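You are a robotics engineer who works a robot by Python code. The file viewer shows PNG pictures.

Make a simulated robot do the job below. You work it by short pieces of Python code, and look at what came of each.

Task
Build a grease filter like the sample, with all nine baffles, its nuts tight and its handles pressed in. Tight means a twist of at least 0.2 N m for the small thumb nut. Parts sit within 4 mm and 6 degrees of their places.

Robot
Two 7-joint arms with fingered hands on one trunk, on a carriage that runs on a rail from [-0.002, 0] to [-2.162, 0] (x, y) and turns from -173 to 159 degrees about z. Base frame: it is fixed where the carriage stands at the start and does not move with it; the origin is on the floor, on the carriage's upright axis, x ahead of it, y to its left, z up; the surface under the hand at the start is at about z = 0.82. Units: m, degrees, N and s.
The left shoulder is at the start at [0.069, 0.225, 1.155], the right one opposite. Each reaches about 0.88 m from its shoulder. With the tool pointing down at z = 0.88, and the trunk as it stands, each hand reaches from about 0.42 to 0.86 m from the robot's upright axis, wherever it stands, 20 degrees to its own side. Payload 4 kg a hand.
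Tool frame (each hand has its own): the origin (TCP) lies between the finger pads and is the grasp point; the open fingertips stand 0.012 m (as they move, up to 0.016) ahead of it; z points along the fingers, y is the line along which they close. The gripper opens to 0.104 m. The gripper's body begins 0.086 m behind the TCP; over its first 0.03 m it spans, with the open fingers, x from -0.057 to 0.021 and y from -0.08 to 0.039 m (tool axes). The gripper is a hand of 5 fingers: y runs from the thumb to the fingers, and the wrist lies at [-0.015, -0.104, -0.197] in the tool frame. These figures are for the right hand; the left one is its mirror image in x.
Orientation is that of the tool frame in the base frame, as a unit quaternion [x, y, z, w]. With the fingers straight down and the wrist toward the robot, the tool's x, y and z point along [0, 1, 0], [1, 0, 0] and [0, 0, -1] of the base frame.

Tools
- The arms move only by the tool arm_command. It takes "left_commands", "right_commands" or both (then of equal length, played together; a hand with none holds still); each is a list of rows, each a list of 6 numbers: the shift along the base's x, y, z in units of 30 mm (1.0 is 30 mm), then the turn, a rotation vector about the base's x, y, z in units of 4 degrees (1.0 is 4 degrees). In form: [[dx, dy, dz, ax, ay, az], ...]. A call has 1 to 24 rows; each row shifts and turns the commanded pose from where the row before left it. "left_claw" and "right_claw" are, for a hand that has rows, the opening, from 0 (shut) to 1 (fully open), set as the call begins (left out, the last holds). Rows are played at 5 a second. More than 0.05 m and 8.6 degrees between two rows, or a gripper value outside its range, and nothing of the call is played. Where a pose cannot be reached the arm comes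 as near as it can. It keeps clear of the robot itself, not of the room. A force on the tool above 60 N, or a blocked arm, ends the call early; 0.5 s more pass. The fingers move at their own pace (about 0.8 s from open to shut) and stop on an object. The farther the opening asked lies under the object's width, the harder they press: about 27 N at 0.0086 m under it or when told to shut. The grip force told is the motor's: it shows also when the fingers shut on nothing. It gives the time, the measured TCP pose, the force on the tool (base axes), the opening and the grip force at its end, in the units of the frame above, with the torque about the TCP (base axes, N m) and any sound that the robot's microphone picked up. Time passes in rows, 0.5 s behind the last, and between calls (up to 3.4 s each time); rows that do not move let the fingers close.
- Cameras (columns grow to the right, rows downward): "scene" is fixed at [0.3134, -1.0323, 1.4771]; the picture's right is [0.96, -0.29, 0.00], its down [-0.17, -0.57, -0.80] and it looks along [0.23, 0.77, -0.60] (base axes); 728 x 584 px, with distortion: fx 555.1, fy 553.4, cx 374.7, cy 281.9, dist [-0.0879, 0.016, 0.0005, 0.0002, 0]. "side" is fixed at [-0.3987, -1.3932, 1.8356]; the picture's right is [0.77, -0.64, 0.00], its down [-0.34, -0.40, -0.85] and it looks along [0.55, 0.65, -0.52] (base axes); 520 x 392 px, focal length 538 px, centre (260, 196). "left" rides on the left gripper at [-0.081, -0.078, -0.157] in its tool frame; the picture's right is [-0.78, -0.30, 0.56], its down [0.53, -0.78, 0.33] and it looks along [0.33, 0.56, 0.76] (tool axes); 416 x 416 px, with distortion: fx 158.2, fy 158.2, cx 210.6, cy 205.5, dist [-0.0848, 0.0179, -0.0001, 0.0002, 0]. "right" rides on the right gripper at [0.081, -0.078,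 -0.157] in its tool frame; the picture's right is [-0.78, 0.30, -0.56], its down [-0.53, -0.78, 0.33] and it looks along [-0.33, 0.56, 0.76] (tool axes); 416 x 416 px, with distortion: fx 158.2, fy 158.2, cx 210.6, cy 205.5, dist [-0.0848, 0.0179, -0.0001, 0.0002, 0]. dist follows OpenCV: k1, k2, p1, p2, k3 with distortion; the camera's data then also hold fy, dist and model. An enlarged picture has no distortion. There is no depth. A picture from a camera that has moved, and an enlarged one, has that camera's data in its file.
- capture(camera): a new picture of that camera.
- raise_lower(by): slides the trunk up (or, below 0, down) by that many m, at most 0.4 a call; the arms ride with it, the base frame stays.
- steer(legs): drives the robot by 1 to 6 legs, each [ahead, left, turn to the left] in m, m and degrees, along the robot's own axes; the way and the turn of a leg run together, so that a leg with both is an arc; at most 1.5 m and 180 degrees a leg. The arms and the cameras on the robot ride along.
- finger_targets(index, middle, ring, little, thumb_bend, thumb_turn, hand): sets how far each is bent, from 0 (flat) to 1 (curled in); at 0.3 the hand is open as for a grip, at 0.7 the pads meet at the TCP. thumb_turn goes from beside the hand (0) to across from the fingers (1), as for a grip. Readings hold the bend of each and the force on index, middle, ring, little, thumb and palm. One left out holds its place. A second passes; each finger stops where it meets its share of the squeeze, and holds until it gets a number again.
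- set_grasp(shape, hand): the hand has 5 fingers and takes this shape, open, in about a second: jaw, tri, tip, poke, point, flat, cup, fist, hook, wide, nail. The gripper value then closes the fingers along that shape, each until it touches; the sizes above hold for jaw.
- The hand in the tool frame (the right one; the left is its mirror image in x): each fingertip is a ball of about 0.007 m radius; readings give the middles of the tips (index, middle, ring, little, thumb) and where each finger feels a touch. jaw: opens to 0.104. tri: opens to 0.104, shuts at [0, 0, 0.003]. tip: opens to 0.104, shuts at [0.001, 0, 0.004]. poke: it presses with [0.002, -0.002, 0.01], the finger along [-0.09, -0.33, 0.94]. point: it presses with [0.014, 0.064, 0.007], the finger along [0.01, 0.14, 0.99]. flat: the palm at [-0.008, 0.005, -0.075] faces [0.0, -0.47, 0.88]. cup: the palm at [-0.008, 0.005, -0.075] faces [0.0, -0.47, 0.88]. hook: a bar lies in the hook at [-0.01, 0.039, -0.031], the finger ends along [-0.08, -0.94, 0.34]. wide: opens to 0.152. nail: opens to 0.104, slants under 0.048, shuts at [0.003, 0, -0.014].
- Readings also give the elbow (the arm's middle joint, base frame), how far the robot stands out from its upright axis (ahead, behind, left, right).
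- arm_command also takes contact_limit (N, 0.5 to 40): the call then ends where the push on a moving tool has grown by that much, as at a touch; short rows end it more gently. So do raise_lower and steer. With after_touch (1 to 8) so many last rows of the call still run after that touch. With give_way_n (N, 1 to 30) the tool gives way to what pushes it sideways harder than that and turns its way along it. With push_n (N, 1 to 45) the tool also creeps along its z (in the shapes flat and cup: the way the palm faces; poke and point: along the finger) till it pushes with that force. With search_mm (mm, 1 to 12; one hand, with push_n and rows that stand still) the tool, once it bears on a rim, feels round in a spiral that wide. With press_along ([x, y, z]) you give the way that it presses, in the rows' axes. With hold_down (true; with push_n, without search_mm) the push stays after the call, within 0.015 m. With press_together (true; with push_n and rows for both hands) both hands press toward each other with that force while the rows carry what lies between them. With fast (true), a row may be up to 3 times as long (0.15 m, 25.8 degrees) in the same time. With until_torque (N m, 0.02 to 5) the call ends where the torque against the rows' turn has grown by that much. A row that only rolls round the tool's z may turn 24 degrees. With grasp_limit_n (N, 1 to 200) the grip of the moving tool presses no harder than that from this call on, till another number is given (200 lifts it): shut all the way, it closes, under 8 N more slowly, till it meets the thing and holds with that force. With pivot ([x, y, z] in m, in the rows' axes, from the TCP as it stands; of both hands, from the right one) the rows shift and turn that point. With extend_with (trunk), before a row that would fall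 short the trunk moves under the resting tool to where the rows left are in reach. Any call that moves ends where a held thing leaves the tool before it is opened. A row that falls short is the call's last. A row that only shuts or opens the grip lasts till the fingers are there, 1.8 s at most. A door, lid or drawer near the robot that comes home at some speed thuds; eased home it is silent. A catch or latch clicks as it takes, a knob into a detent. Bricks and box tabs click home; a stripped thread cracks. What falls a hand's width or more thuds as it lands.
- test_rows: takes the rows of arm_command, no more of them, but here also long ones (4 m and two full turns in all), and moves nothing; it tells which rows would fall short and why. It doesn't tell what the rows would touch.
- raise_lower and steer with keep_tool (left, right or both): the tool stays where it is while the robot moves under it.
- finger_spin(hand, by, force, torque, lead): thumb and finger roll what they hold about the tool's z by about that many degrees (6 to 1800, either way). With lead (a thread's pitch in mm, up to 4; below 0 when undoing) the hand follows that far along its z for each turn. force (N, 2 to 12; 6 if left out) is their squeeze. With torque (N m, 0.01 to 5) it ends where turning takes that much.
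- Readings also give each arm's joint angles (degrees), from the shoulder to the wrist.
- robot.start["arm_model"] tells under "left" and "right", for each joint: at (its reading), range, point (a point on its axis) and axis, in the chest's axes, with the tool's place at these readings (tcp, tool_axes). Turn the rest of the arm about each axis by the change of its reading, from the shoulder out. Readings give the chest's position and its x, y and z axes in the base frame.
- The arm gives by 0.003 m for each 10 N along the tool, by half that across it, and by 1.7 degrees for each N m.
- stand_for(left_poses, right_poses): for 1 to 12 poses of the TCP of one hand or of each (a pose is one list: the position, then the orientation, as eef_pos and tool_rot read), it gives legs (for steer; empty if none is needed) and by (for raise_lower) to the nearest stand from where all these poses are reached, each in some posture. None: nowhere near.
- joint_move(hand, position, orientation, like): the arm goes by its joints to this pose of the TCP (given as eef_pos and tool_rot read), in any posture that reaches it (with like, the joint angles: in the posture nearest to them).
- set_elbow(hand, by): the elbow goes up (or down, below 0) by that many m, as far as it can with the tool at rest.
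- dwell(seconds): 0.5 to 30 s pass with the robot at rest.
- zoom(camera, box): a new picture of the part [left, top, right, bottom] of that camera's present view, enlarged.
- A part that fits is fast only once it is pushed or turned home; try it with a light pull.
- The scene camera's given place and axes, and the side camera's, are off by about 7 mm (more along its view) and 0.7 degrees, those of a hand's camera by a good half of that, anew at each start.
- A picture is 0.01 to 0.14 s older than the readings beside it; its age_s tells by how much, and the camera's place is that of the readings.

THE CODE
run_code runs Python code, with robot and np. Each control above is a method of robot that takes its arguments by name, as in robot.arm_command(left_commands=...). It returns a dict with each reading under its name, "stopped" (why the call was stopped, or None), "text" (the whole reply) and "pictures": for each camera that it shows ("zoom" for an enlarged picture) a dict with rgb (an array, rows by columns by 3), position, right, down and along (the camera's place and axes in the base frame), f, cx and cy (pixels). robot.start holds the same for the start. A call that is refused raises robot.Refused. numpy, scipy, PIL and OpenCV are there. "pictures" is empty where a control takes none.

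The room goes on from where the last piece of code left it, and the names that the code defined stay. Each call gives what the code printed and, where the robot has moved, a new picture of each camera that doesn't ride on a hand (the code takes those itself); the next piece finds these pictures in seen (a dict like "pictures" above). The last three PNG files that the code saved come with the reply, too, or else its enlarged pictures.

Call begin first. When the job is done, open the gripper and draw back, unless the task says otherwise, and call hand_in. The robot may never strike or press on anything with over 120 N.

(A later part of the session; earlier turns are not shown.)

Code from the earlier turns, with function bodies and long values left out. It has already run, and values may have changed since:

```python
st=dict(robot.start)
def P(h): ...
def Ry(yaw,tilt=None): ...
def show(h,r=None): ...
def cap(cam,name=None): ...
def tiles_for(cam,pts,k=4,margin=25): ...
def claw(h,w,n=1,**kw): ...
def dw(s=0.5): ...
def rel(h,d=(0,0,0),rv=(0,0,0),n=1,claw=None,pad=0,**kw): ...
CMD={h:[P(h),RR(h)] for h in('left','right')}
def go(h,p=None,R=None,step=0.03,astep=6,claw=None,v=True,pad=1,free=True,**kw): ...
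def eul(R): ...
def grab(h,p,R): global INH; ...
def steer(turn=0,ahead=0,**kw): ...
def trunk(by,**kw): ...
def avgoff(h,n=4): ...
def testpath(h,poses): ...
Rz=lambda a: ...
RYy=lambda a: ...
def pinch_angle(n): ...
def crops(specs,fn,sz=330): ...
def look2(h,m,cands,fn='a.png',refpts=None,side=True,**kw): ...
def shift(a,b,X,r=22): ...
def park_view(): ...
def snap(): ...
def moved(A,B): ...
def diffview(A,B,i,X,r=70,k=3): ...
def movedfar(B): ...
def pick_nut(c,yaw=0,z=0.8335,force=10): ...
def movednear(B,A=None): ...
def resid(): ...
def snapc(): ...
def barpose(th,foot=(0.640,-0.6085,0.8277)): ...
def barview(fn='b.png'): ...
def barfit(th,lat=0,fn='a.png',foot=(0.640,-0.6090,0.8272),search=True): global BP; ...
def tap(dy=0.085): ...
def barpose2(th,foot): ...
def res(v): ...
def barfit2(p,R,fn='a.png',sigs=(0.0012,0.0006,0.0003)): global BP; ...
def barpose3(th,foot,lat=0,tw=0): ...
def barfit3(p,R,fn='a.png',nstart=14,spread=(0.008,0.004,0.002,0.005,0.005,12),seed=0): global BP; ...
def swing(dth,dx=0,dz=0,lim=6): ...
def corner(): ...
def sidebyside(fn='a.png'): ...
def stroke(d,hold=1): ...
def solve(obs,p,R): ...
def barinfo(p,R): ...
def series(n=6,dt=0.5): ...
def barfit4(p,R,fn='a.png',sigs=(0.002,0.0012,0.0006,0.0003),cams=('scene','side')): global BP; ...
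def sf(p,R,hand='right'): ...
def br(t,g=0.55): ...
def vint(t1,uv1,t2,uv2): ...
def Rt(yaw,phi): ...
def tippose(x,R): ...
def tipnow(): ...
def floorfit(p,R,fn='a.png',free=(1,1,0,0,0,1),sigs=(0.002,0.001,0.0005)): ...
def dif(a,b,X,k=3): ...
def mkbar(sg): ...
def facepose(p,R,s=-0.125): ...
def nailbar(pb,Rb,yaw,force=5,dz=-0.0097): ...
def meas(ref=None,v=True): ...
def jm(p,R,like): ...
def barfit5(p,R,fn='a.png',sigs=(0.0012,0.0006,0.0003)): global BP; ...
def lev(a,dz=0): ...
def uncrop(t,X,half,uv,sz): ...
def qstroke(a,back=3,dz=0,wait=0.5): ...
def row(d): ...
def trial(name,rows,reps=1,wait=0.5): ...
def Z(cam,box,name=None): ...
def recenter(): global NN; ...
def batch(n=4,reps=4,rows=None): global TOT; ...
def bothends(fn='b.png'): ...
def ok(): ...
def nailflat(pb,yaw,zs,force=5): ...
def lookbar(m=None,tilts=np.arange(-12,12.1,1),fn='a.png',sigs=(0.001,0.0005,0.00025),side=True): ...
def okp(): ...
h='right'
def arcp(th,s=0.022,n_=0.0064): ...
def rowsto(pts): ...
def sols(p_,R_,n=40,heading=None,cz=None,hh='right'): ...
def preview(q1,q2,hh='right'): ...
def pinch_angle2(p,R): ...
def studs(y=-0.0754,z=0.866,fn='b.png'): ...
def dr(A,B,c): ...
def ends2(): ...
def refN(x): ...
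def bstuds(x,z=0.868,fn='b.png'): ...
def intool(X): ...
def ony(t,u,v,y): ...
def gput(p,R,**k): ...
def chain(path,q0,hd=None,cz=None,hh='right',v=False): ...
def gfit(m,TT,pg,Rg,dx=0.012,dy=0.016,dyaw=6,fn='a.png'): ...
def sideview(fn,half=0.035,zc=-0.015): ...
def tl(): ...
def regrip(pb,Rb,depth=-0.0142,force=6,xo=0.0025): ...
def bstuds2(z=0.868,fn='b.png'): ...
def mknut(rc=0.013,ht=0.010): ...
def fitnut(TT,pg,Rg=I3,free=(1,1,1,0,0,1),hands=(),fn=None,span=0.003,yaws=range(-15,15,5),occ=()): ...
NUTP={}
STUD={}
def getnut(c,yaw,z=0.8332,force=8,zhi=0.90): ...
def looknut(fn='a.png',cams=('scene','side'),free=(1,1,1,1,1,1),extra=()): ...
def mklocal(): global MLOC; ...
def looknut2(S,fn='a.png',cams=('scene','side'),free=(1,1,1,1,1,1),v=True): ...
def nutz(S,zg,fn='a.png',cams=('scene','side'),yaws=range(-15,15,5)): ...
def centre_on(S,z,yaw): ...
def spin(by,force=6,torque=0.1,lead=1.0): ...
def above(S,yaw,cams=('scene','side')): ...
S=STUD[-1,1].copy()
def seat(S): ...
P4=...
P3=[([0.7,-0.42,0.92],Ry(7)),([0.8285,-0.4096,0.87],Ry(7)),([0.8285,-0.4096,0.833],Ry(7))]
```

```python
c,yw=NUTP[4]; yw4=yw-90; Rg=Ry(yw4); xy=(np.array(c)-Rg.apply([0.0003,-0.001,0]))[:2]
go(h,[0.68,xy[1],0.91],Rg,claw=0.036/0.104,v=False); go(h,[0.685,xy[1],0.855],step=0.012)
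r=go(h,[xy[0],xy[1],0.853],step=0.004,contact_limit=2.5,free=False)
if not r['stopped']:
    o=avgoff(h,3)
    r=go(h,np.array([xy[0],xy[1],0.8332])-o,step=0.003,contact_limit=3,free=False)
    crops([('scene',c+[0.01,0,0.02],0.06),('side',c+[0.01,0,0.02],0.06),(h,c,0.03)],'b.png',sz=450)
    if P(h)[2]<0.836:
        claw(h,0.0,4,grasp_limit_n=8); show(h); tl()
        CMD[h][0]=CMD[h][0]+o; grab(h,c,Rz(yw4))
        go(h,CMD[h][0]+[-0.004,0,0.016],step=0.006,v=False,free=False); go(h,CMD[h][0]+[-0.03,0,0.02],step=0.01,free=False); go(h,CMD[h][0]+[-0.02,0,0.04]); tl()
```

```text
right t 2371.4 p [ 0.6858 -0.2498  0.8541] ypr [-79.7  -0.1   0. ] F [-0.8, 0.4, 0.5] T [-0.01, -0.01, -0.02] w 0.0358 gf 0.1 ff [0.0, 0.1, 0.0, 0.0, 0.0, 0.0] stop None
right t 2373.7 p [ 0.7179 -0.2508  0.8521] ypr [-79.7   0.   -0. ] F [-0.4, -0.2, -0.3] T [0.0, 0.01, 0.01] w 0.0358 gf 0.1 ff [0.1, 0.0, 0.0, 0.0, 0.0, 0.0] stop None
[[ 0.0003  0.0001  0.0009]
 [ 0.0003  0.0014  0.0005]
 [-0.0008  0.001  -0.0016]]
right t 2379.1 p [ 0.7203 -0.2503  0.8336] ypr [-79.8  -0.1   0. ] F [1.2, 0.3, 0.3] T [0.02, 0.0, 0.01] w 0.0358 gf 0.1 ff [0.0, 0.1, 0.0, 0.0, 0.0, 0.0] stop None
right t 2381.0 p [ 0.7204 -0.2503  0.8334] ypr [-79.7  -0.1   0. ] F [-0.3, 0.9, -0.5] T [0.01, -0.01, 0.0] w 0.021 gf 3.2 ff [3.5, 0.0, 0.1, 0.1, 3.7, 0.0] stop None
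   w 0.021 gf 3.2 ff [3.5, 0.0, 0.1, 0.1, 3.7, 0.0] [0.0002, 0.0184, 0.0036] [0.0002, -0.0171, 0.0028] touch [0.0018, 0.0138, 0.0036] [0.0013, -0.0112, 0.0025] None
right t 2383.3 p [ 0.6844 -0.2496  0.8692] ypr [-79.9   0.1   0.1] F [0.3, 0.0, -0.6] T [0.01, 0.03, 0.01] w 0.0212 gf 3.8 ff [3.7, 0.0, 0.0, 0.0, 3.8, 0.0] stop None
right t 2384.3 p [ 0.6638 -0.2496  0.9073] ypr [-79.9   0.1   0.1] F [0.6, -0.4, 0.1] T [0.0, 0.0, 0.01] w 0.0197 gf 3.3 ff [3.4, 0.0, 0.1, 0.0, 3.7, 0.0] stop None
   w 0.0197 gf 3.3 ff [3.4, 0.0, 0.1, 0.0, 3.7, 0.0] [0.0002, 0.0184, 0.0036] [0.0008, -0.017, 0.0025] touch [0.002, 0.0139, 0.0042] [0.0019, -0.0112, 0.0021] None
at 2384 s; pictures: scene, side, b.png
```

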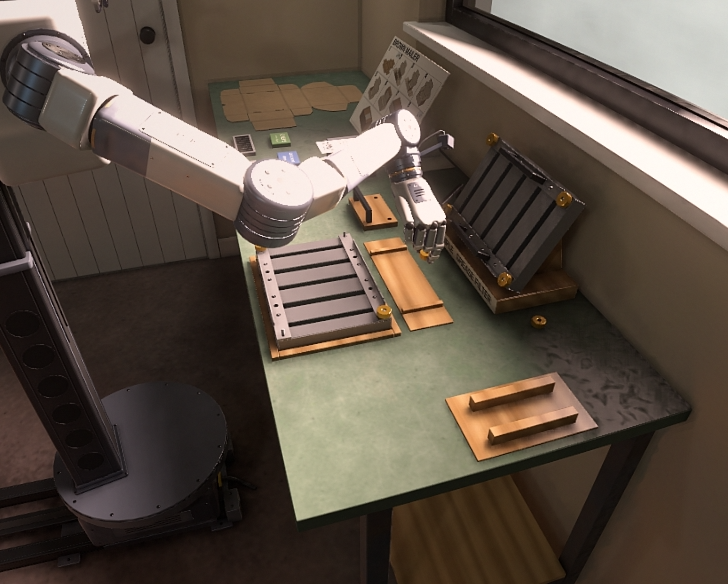

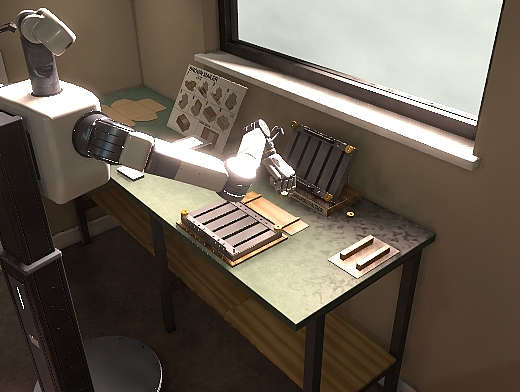

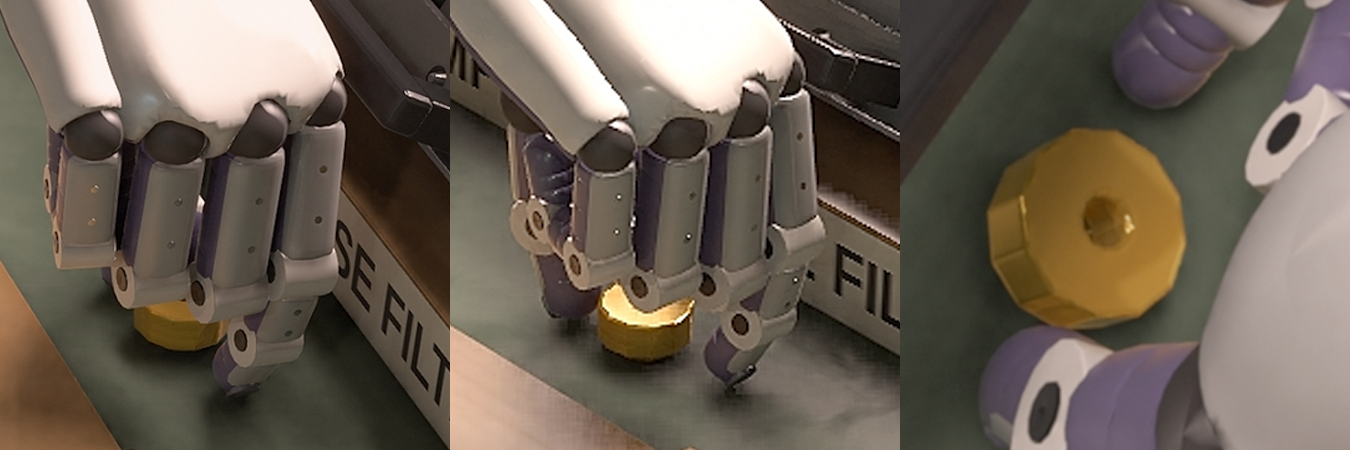

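```python
claw(h,0.0,4,grasp_limit_n=9); tl()
go(h,[0.60,-0.16,0.915],Ry(-20),v=False); tl()
S=STUD[1,1].copy(); S[2]=0.868
pn,Rn=above(S,12)
crops([('scene',S+[0,0,0.004],0.025),('side',S+[0,0,0.004],0.025),(h,S+[0,0,0.0],0.025)],'b.png',sz=450)
```

```text
w 0.0197 gf 3.9 ff [3.6, 0.0, 0.0, 0.1, 3.6, 0.0] [0.0002, 0.0184, 0.0036] [0.0008, -0.017, 0.0025] touch [0.0025, 0.014, 0.0036] [0.0017, -0.0106, 0.0021] None
   w 0.02 gf 3.6 ff [3.9, 0.0, 0.1, 0.0, 4.1, 0.0] [0.0007, 0.0183, 0.004] [-0.001, -0.0172, 0.0029] touch [0.0018, 0.0142, 0.0041] [0.0013, -0.0104, 0.003] None
right t 2389.9 p [ 0.556  -0.0735  0.9119] ypr [12.1 -0.2  0.3] F [-0.4, -0.4, -0.6] T [0.01, 0.0, -0.02] w 0.0211 gf 4.0 ff [4.1, 0.0, 0.0, 0.0, 4.3, 0.0] stop None
[53.7, 50.1, -72.6, 115.6, 30.9, -72.7, 67.1] [0.3471, -0.4134, 1.1218] [110.0, -220.0]
   w 0.0211 gf 4.0 ff [4.1, 0.0, 0.0, 0.0, 4.3, 0.0] [-0.0007, 0.0198, 0.0045] [0.0009, -0.0169, 0.0036] touch [0.0022, 0.0136, 0.0039] [0.0016, -0.0105, 0.0029] None
hand cam off [ 1.29 -0.32  0.  ] 0.75
nut top [ 1.1  4.7 18. ] bottom [1.3 4.1 3.5] [-2.45 -0.14 14.67] 0.63 in hand [ 0.0049 -0.001   0.0006]
at 2392 s; pictures: scene, side, c.png, a.png, b.png
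```

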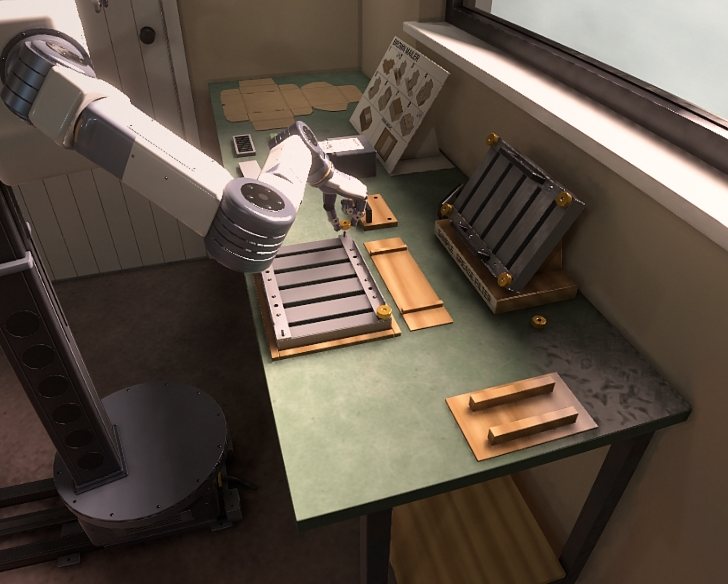

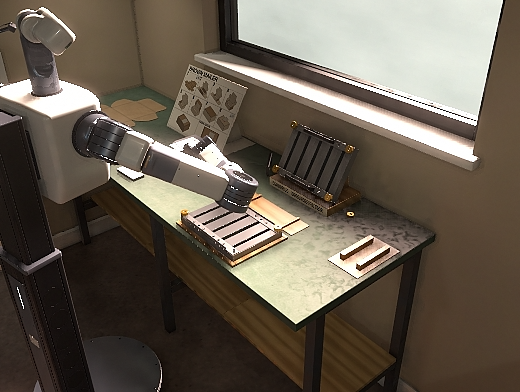

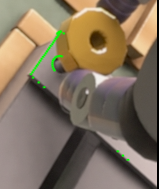

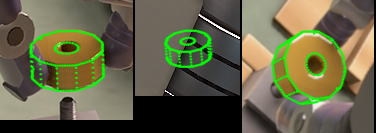

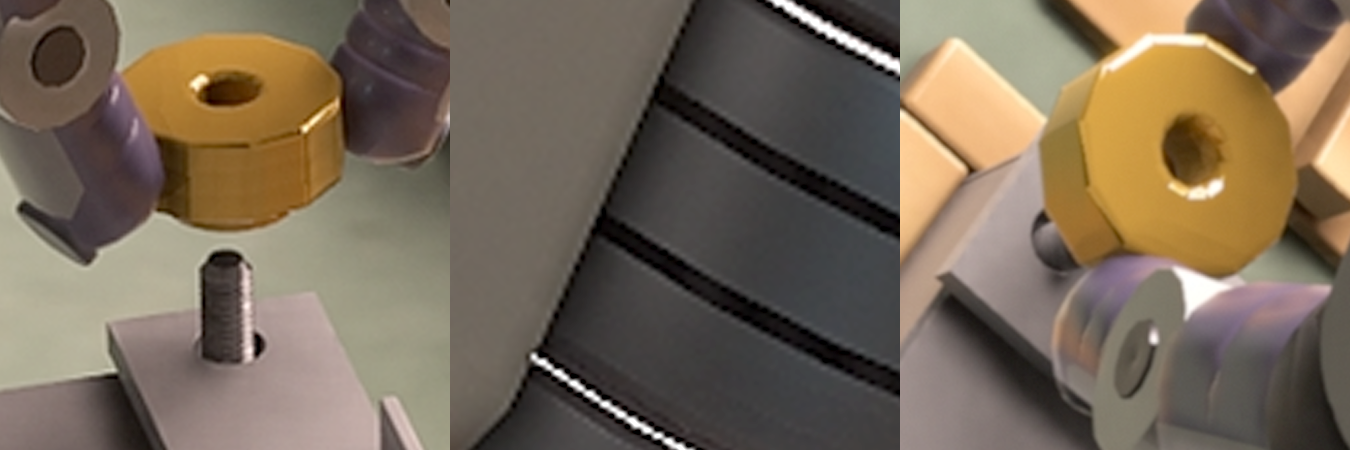

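```python
rel(h,[-0.0012,-0.0042,0],n=2,pad=2); dw(); pn,Rn=looknut2(S,cams=('scene',)); tl()
crops([('scene',S+[0,0,0.004],0.025),(h,S+[0,0,0.0],0.025)],'b.png',sz=450)
```

```text
hand cam off [ 1.95 -0.68  0.  ] 0.75
nut top [-0.6 -0.3 17.9] bottom [-0.4 -1.   3.4] [-2.89 -0.06 20.21] 0.76 in hand [ 0.0027 -0.0008  0.0005]
   w 0.0206 gf 3.7 ff [4.2, 0.1, 0.0, 0.0, 4.3, 0.0] [0.0, 0.0184, 0.004] [-0.001, -0.0172, 0.0033] touch [0.0015, 0.0139, 0.0036] [0.0013, -0.0116, 0.0027] None
at 2393 s; pictures: scene, side, c.png, a.png, b.png
```

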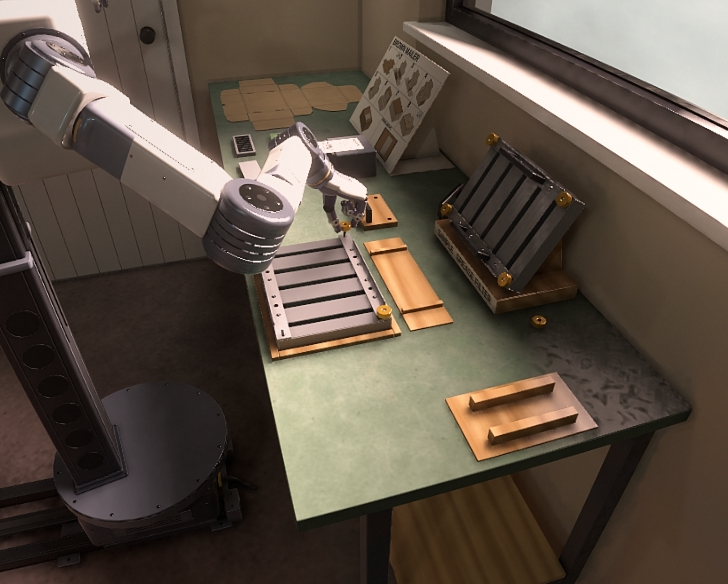

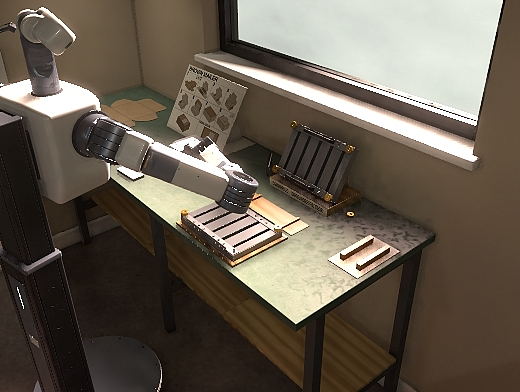

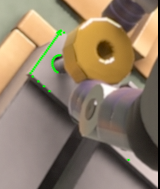

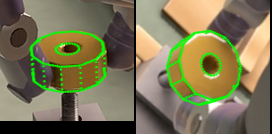

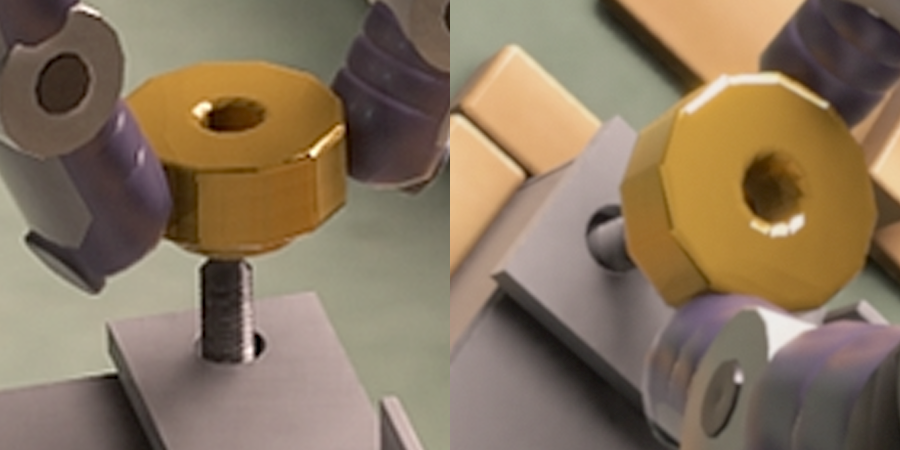

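```python
rel(h,[0.0001,0.0013,0],n=1,pad=1)
r=go(h,CMD[h][0]+[0,0,-0.0075],step=0.001,contact_limit=2.0,free=False); dw(0.6); tl()
pn,Rn=looknut2(S,cams=('scene',),v=False)
crops([('scene',S+[0,0,0.0],0.025),(h,S+[0,0,0.0],0.025)],'b.png',sz=450)
```

```text
right t 2395.8 p [ 0.5537 -0.0779  0.8784] ypr [12.1 -0.1 -0.2] F [0.3, 0.2, -0.5] T [-0.01, 0.02, 0.0] w 0.0192 gf 4.2 ff [3.9, 0.1, 0.0, 0.0, 4.3, 0.0] stop None
   w 0.0192 gf 4.0 ff [3.9, 0.0, 0.0, 0.0, 4.3, 0.1] [0.0, 0.0184, 0.004] [0.0, -0.017, 0.0035] touch [0.0032, 0.0135, 0.0038] [0.0014, -0.0109, 0.0042] None
hand cam off [ 2.45 -1.33  0.  ] 0.65
nut top [-0.1  0.7 10.6] bottom [ 0.4 -0.3 -3.8] [-4.21 -1.03 14.26] 0.76 in hand [ 0.0039  0.0013 -0.0003]
at 2396 s; pictures: scene, side, a.png, b.png
```

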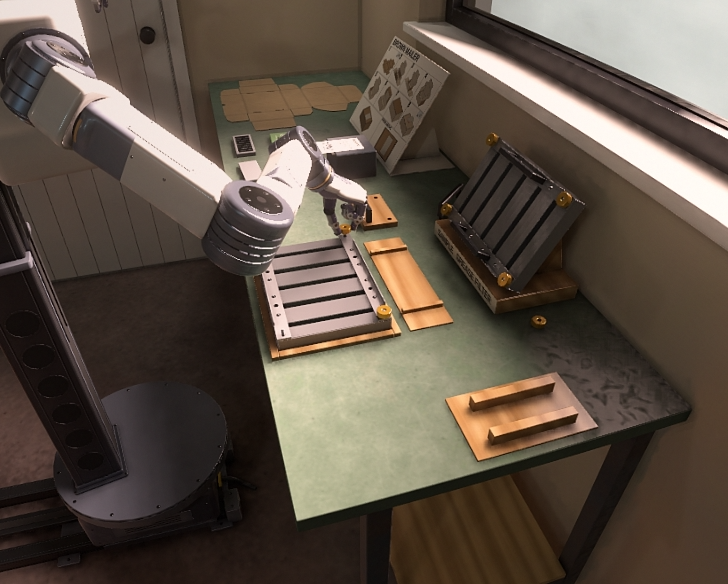

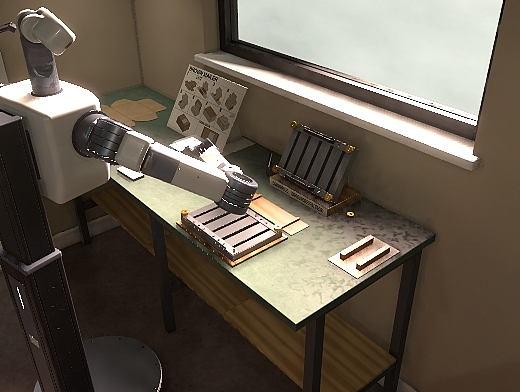

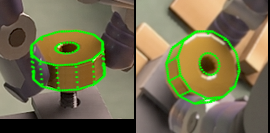

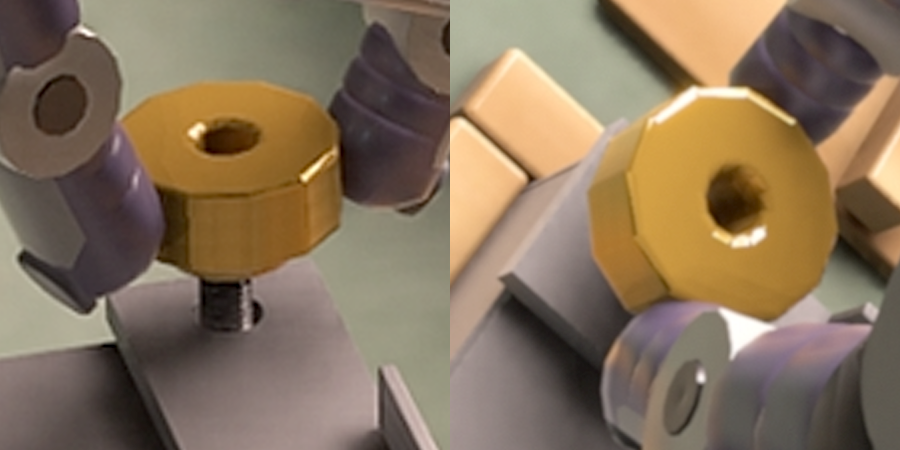

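```python
r=go(h,CMD[h][0]+[0,-0.0003,-0.0068],step=0.001,contact_limit=2.0,free=False); dw(0.6); show(h); z1=nutz(S,0.873,cams=('scene',))
if z1<0.8745:
    claw(h,0.030,3); centre_on(S,z1-0.0012,20); z1=nutz(S,0.873,cams=('scene',))
    r=spin(360,torque=0.1); z2=nutz(S,0.872,cams=('scene',))
crops([('scene',S+[0,0,-0.002],0.025),(h,S+[0,0,-0.002],0.025)],'b.png',sz=450)
```

```text
right t 2398.5 p [ 0.5539 -0.0774  0.8717] ypr [12.1 -0.  -0.2] F [-0.4, -0.5, -1.9] T [-0.01, -0.02, 0.02] w 0.0208 gf 5.2 ff [4.1, 0.0, 0.0, 0.1, 5.2, 0.0] stop stopped in row 7 (right hand): the force on the tool changed by as much as was asked; the commanded pose now lies on the row's line, as far along as the tool got
right t 2399.1 p [ 0.5541 -0.0777  0.8717] ypr [12.  -0.1 -0.2] F [-1.5, -1.6, -1.6] T [0.02, 0.0, -0.01] w 0.0198 gf 9.3 ff [6.8, 0.0, 0.1, 0.1, 8.0, 0.0] stop None
nut top z 0.873 yaw 11.7 0.82
right t 2401.7 p [ 0.5558 -0.0727  0.8731] ypr [20.  -0.3 -0. ] F [-0.8, -0.3, 0.1] T [-0.01, 0.02, -0.01] w 0.03 gf 0.1 ff [0.0, 0.0, 0.1, 0.0, 0.0, 0.1] stop None
nut top z 0.8727 yaw 12.12 0.83
right t 2424.6 p [ 0.5549 -0.075   0.8715] ypr [20.  -0.3 -0. ] F [0.1, -0.6, 0.5] T [-0.05, -0.01, 0.0] w 0.0269 gf 0.0 ff [0.0, 0.0, 0.0, 0.0, 0.0, 0.0] stop None
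['time: 2424.6', 'fingers rolled: 362.0', 'strokes: 10']
nut top z 0.8714 yaw -5.76 0.72
at 2425 s; pictures: scene, side, a.png, b.png
```

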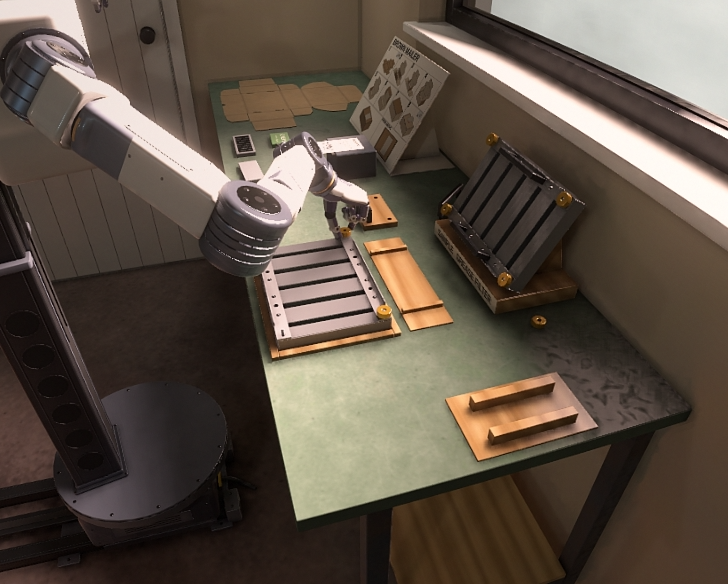

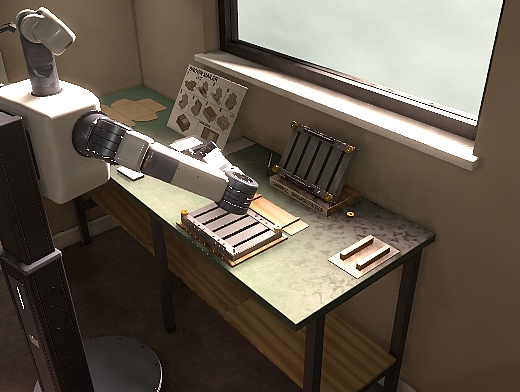

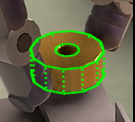

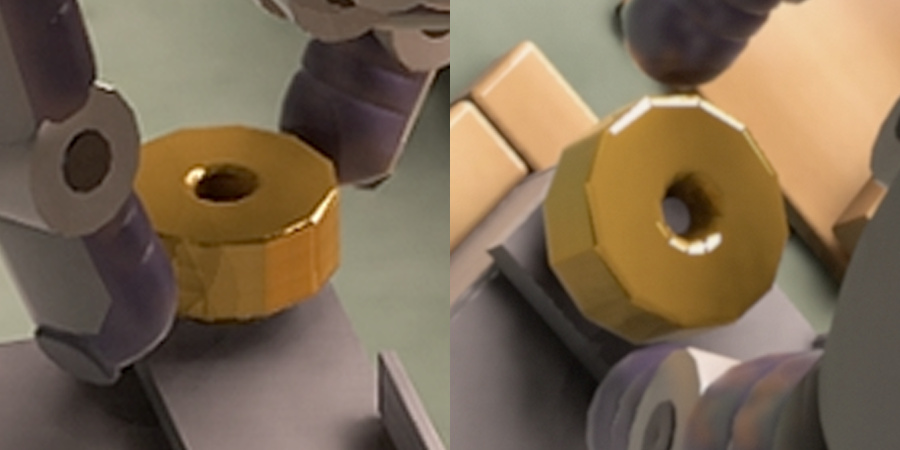

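```python
rel(h,[0,0,-0.001],n=1,pad=1)
r=spin(1080,torque=0.1); z2=nutz(S,0.870,cams=('scene',))
crops([('scene',S+[0,0,-0.004],0.025),(h,S+[0,0,-0.004],0.025)],'b.png',sz=450); print(st[h+'_joint angles'],st[h+'_elbow'])
```

```text
right t 2482.8 p [ 0.5563 -0.0741  0.8692] ypr [-31.7   0.2   0.1] F [-0.4, -0.2, -1.0] T [-0.01, -0.03, 0.0] w 0.0292 gf 0.1 ff [0.0, 0.0, 0.1, 0.0, 0.0, 0.0] stop the twist at the wrist rose to the torque asked for
['time: 2482.8', 'fingers rolled: 835.0', 'strokes: 21', 'stopped: the twist at the wrist rose to the torque asked for']
nut top z 0.869 yaw -11.81 0.9
[44.3, 33.8, -65.7, 105.3, 17.2, -102.8, 99.2] [0.3536, -0.3356, 1.0498]
at 2483 s; pictures: scene, side, a.png, b.png
```

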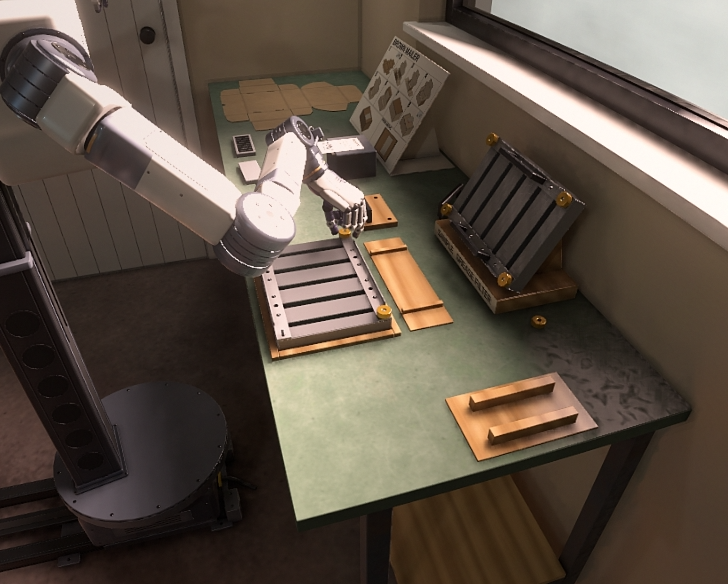

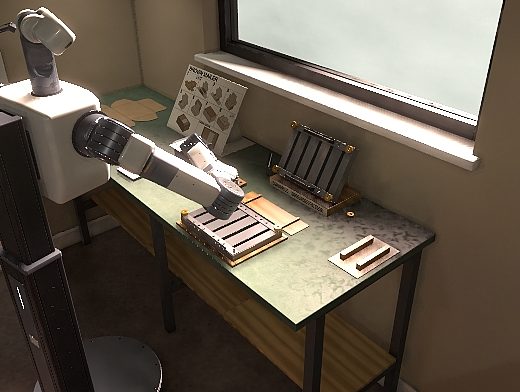

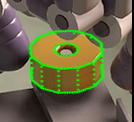

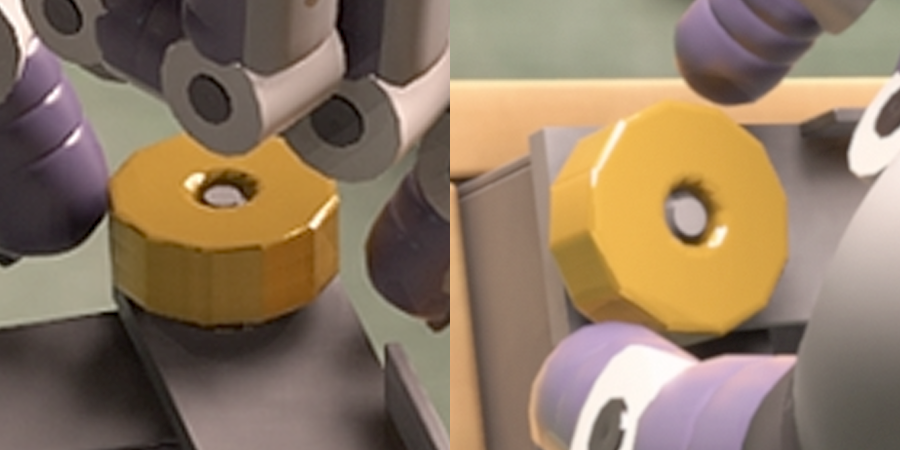

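```python
claw(h,0.036,2); go(h,CMD[h][0]+[0,0,0.02],step=0.005,contact_limit=3,free=False,v=False); go(h,[0.57,-0.12,0.95],Ry(-10),v=False); go(h,[0.62,-0.35,0.96],Ry(0),v=False); go(h,[0.69,-0.43,0.94],Ry(7))
steer(9,keep_tool='right'); trunk(-0.085,keep_tool='right'); show(h); print(st[h+'_joint angles'],st[h+'_elbow'])
testpath(h,[([0.78,-0.425,0.89],Ry(7)),([0.8285,-0.4096,0.855],Ry(7)),([0.8285,-0.4096,0.833],Ry(7))])
c=NUTP[3][0].copy(); c[2]=0.8345
TT=tiles_for('scene',[c],k=6)+tiles_for('side',[c],k=6)+tiles_for(h,[c],k=6)
p_,R_,q=fitnut(TT,c,free=(1,1,0,0,0,1),fn='a.png'); print(p_,eul(R_),q); cap(h,'b.png')
```

```text
right t 2490.2 p [ 0.688  -0.4292  0.9385] ypr [ 7.  -0.2  0.3] F [0.0, -0.5, -0.7] T [0.01, 0.0, 0.06] w 0.0347 gf 0.1 ff [0.0, 0.1, 0.0, 0.1, 0.1, 0.1] stop None
[-0.0027, -0.0027, 20.3] None
[]
[0.0003, -0.0004, 1.1675] None
[]
right t 2494.4 p [ 0.6871 -0.4305  0.939 ] ypr [ 6.8 -0.1  0.2] F [0.0, -1.1, 0.9] T [0.0, -0.03, 0.01] w 0.0347 gf 0.1 ff [0.0, 0.0, 0.1, 0.1, 0.0, 0.0] stop None
[41.4, 92.6, -49.1, 83.1, 89.3, -45.7, 6.3] [0.2687, -0.5023, 1.1765]
every row is in reach
[ 0.8276 -0.4104  0.8345] [0.   0.   8.92] 0.8040089104693686
at 2494 s; pictures: scene, side, a.png, b.png
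```

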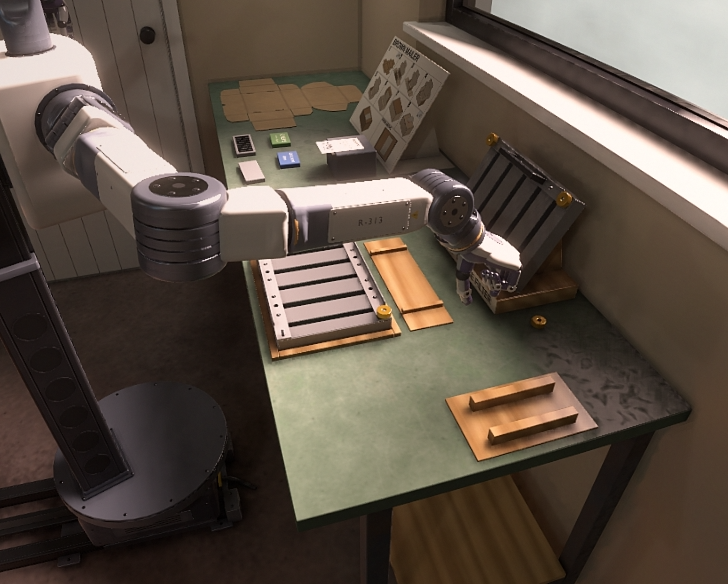

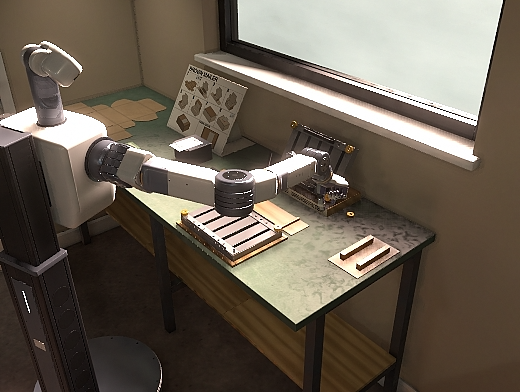

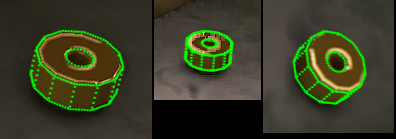

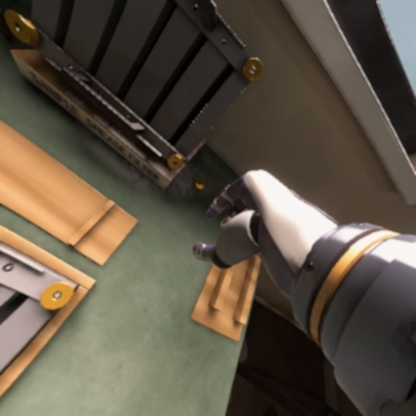

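```python
c=p_; yw3=8.0; Rg=Ry(yw3); xy=(np.array(c)-Rg.apply([0.0003,-0.001,0]))[:2]
go(h,[0.78,-0.425,0.89],Rg,claw=0.036/0.104,v=False)
r=go(h,[xy[0],xy[1],0.855],step=0.006,contact_limit=3,free=False); print(st[h+'_joint angles'],st[h+'_elbow'])
if not r['stopped']:
    o=avgoff(h,3)
    r=go(h,np.array([xy[0],xy[1],0.8332])-o,step=0.003,contact_limit=3,free=False)
    crops([('scene',c+[0.0,0,0.01],0.04),(h,c,0.03)],'b.png',sz=450)
    if P(h)[2]<0.836:
        claw(h,0.0,4,grasp_limit_n=8); show(h); tl()
        CMD[h][0]=CMD[h][0]+o; grab(h,c,Rz(yw3))
        go(h,CMD[h][0]+[-0.002,0,0.016],step=0.006,v=False,free=False); go(h,[0.76,-0.43,0.89],step=0.015); tl()
```

```text
right t 2498.8 p [ 0.829  -0.4093  0.8537] ypr [8.  0.1 0.1] F [-0.1, 0.7, 0.1] T [0.02, -0.02, 0.01] w 0.0347 gf 0.0 ff [0.0, 0.0, 0.0, 0.1, 0.0, 0.0] stop None
[62.7, 54.8, -48.3, 30.5, 79.2, -51.0, -21.8] [0.4165, -0.3713, 1.0839]
[[ 0.0007  0.0002 -0.0006]
 [ 0.0008  0.0017  0.0016]
 [ 0.0016 -0.0013  0.0001]]
right t 2504.7 p [ 0.828  -0.4101  0.8326] ypr [8.  0.  0.2] F [-0.4, 0.1, 1.2] T [-0.05, -0.01, 0.0] w 0.0347 gf 0.0 ff [0.0, 0.1, 0.0, 0.1, 0.0, 0.1] stop None
right t 2506.4 p [ 0.828  -0.41    0.8325] ypr [8.  0.1 0.1] F [0.1, -0.5, 0.6] T [0.0, 0.01, -0.01] w 0.0205 gf 7.5 ff [7.2, 0.1, 0.0, 0.1, 7.0, 0.1] stop None
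   w 0.0205 gf 7.5 ff [7.2, 0.1, 0.0, 0.1, 7.0, 0.1] [-0.0005, 0.0158, 0.0043] [0.0002, -0.0185, 0.003] touch [0.0002, 0.0125, 0.005] [0.0007, -0.0138, 0.0027] None
right t 2509.5 p [ 0.7601 -0.4295  0.8885] ypr [ 8.   0.1 -0.1] F [0.5, -0.7, -1.2] T [0.01, -0.01, -0.02] w 0.0202 gf 7.8 ff [6.9, 0.0, 0.1, 0.0, 6.9, 0.0] stop None
   w 0.0202 gf 7.8 ff [6.9, 0.0, 0.1, 0.0, 6.9, 0.0] [-0.0005, 0.0158, 0.0043] [0.0002, -0.0185, 0.003] touch [-0.0004, 0.0109, 0.0034] [0.0006, -0.0139, 0.0029] None
at 2509 s; pictures: scene, side, b.png
```

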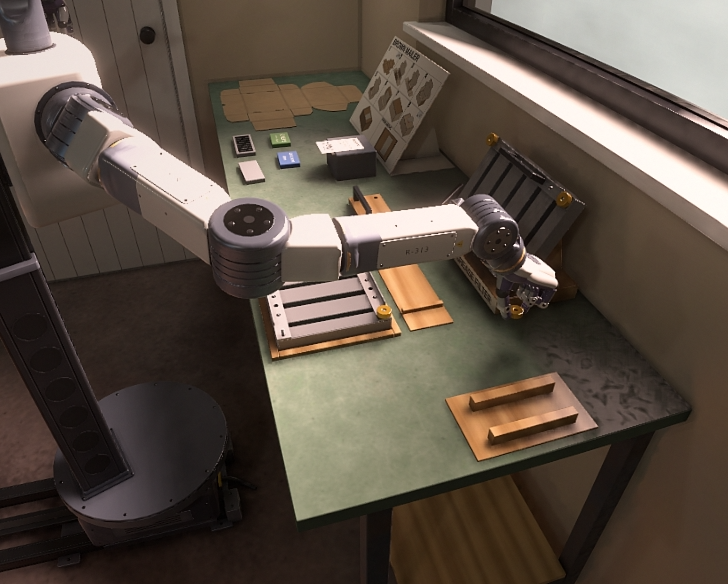

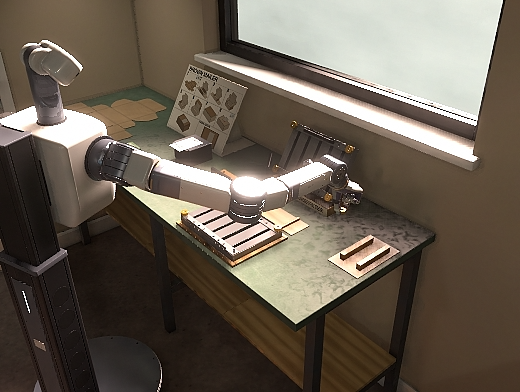

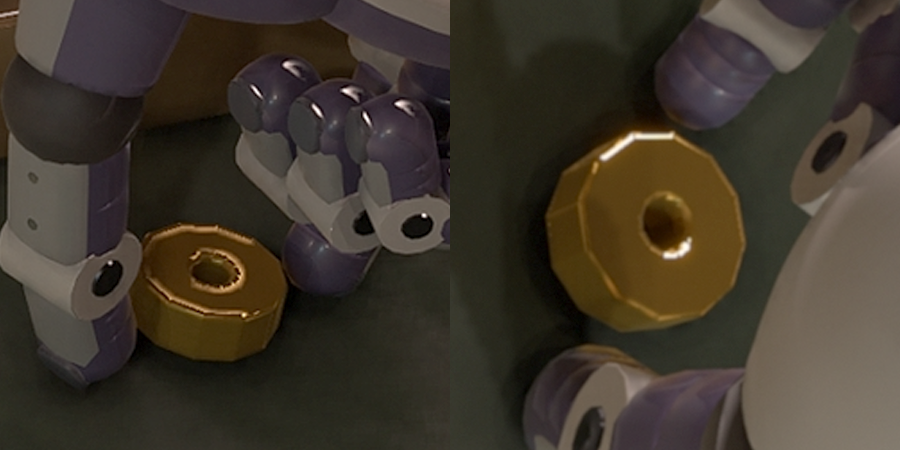

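```python
go(h,[0.68,-0.43,0.92],step=0.02,v=False)
steer(-16,keep_tool='right'); trunk(0.06,keep_tool='right'); go(h,[0.58,-0.43,0.92],v=False)
steer(-16,keep_tool='right'); trunk(0.06,keep_tool='right'); show(h); tl(); print(st[h+'_joint angles'],st[h+'_elbow'])
S=STUD[-1,-1].copy(); S[2]=0.868
testpath(h,[([S[0],S[1],0.915],Ry(20)),([S[0],S[1],0.868],Ry(20)),([S[0],S[1],0.868],Ry(-50))])
pn,Rn=above(S,20)
crops([('scene',S+[0,0,0.004],0.025),('side',S+[0,0,0.004],0.025),(h,S+[0,0,0.0],0.025)],'b.png',sz=450)
```

```text
[-0.0036, -0.0008, 4.3] None
[]
[-0.0013, -0.0004, 1.2256] None
[]
[-0.0008, -0.0008, -11.6] None
[]
[-0.001, 0.0007, 1.2852] None
[]
right t 2521.5 p [ 0.5802 -0.4297  0.9192] ypr [7.9 0.1 0.1] F [-0.2, -0.1, -0.3] T [0.02, -0.03, -0.02] w 0.0202 gf 7.8 ff [7.0, 0.0, 0.1, 0.0, 6.9, 0.0] stop None
   w 0.0202 gf 7.8 ff [7.0, 0.0, 0.1, 0.0, 6.9, 0.0] [-0.0005, 0.0158, 0.0043] [0.0002, -0.0185, 0.003] touch [-0.0002, 0.0103, 0.0042] [0.0012, -0.0141, 0.0038] None
[48.5, 47.0, -52.8, 78.8, 60.1, -51.9, 4.8] [0.1612, -0.5047, 1.1324]
every row is in reach
right t 2524.8 p [ 0.3806 -0.345   0.9121] ypr [20.   0.4  0. ] F [0.1, 0.3, -0.6] T [-0.02, 0.07, 0.0] w 0.0202 gf 7.5 ff [6.9, 0.0, 0.0, 0.0, 6.9, 0.0] stop None
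[25.7, 71.8, -51.7, 122.0, 50.0, -43.8, 21.2] [0.023, -0.5593, 1.1795] [90.0, -200.0]
   w 0.0202 gf 7.5 ff [6.9, 0.0, 0.0, 0.0, 6.9, 0.0] [-0.0005, 0.0158, 0.0043] [0.0002, -0.0185, 0.003] touch [0.0009, 0.0117, 0.0042] [0.0007, -0.0141, 0.003] None
hand cam off [-0.7  -1.25  0.  ] 0.86
nut top [-0.4 -0.3 21.8] bottom [-1.  -0.7  7.3] [-0.71  2.77 18.54] 0.92 in hand [ 0.0001 -0.0008 -0.0027]
at 2527 s; pictures: scene, side, c.png, a.png, b.png
```

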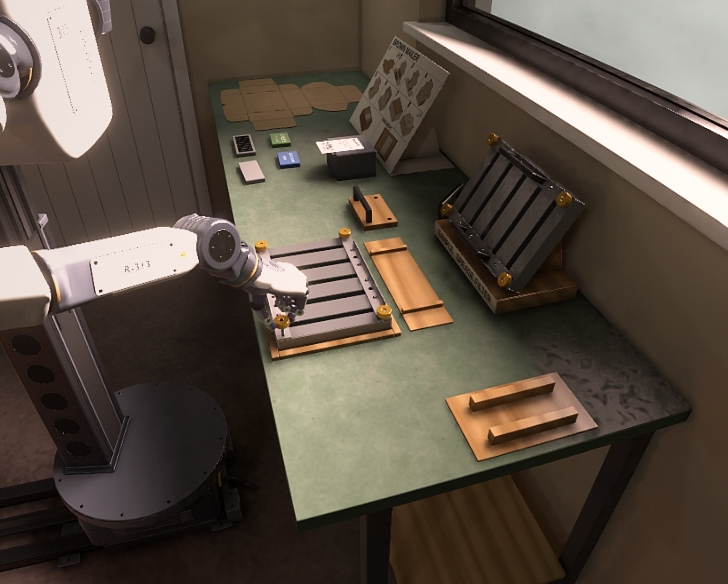

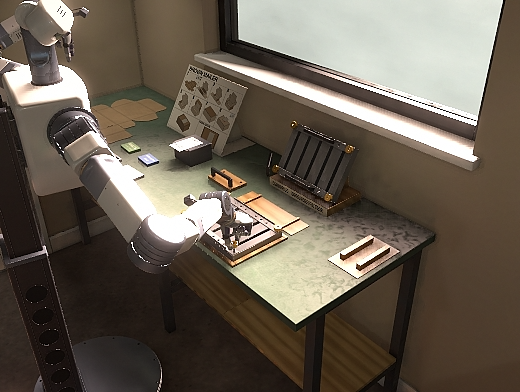

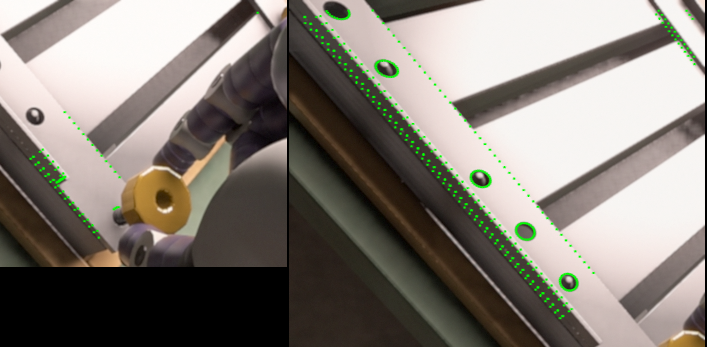

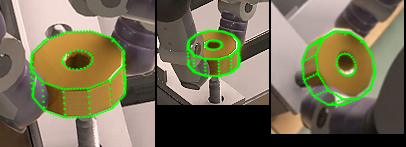

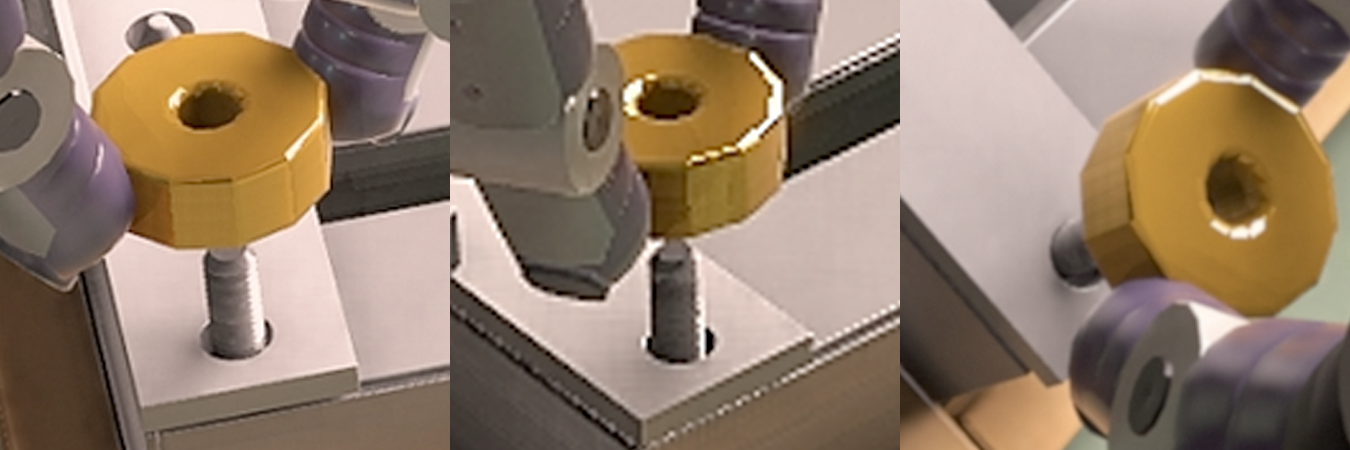

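```python
rel(h,[0.0009,0.0005,-0.004],n=2,pad=2); pn,Rn=looknut2(S,v=False)
e_=pn+Rn.apply([0,0,-0.0145])-S
rel(h,[-0.7*e_[0],-0.7*e_[1],0],n=1,pad=1)
r=go(h,CMD[h][0]+[0,0,-(e_[2]+0.004)],step=0.001,contact_limit=2.0,free=False); dw(0.6); tl()
pn,Rn=looknut2(S,v=False)
crops([('scene',S+[0,0,0.0],0.025),('side',S+[0,0,0.0],0.025),(h,S+[0,0,0.0],0.025)],'b.png',sz=450)
```

```text
hand cam off [-1.21  0.2   0.  ] 0.89
nut top [ 0.7  1.2 16.6] bottom [-0.2  0.9  2.1] [-0.06  3.63 16.75] 0.9 in hand [ 0.0004 -0.0008 -0.0009]
right t 2529.9 p [ 0.3799 -0.3441  0.8796] ypr [20.  -0.1 -0.1] F [0.1, 0.2, -0.2] T [-0.04, 0.02, -0.05] w 0.0174 gf 8.1 ff [6.0, 0.0, 0.1, 0.1, 5.7, 0.1] stop None
   w 0.017 gf 8.1 ff [6.1, 0.0, 0.1, 0.0, 6.0, 0.0] [0.0004, 0.0124, 0.0031] [0.0, -0.0163, 0.0022] touch [0.0009, 0.0112, 0.0023] [0.0013, -0.0137, 0.0026] None
hand cam off [-0.64 -1.08  0.  ] 0.83
nut top [ 0.1  0.4 10.7] bottom [-0.6  0.4 -3.7] [ 0.7   3.01 15.76] 0.78 in hand [ 0.0006 -0.0014  0.001 ]
at 2531 s; pictures: scene, side, a.png, b.png
```

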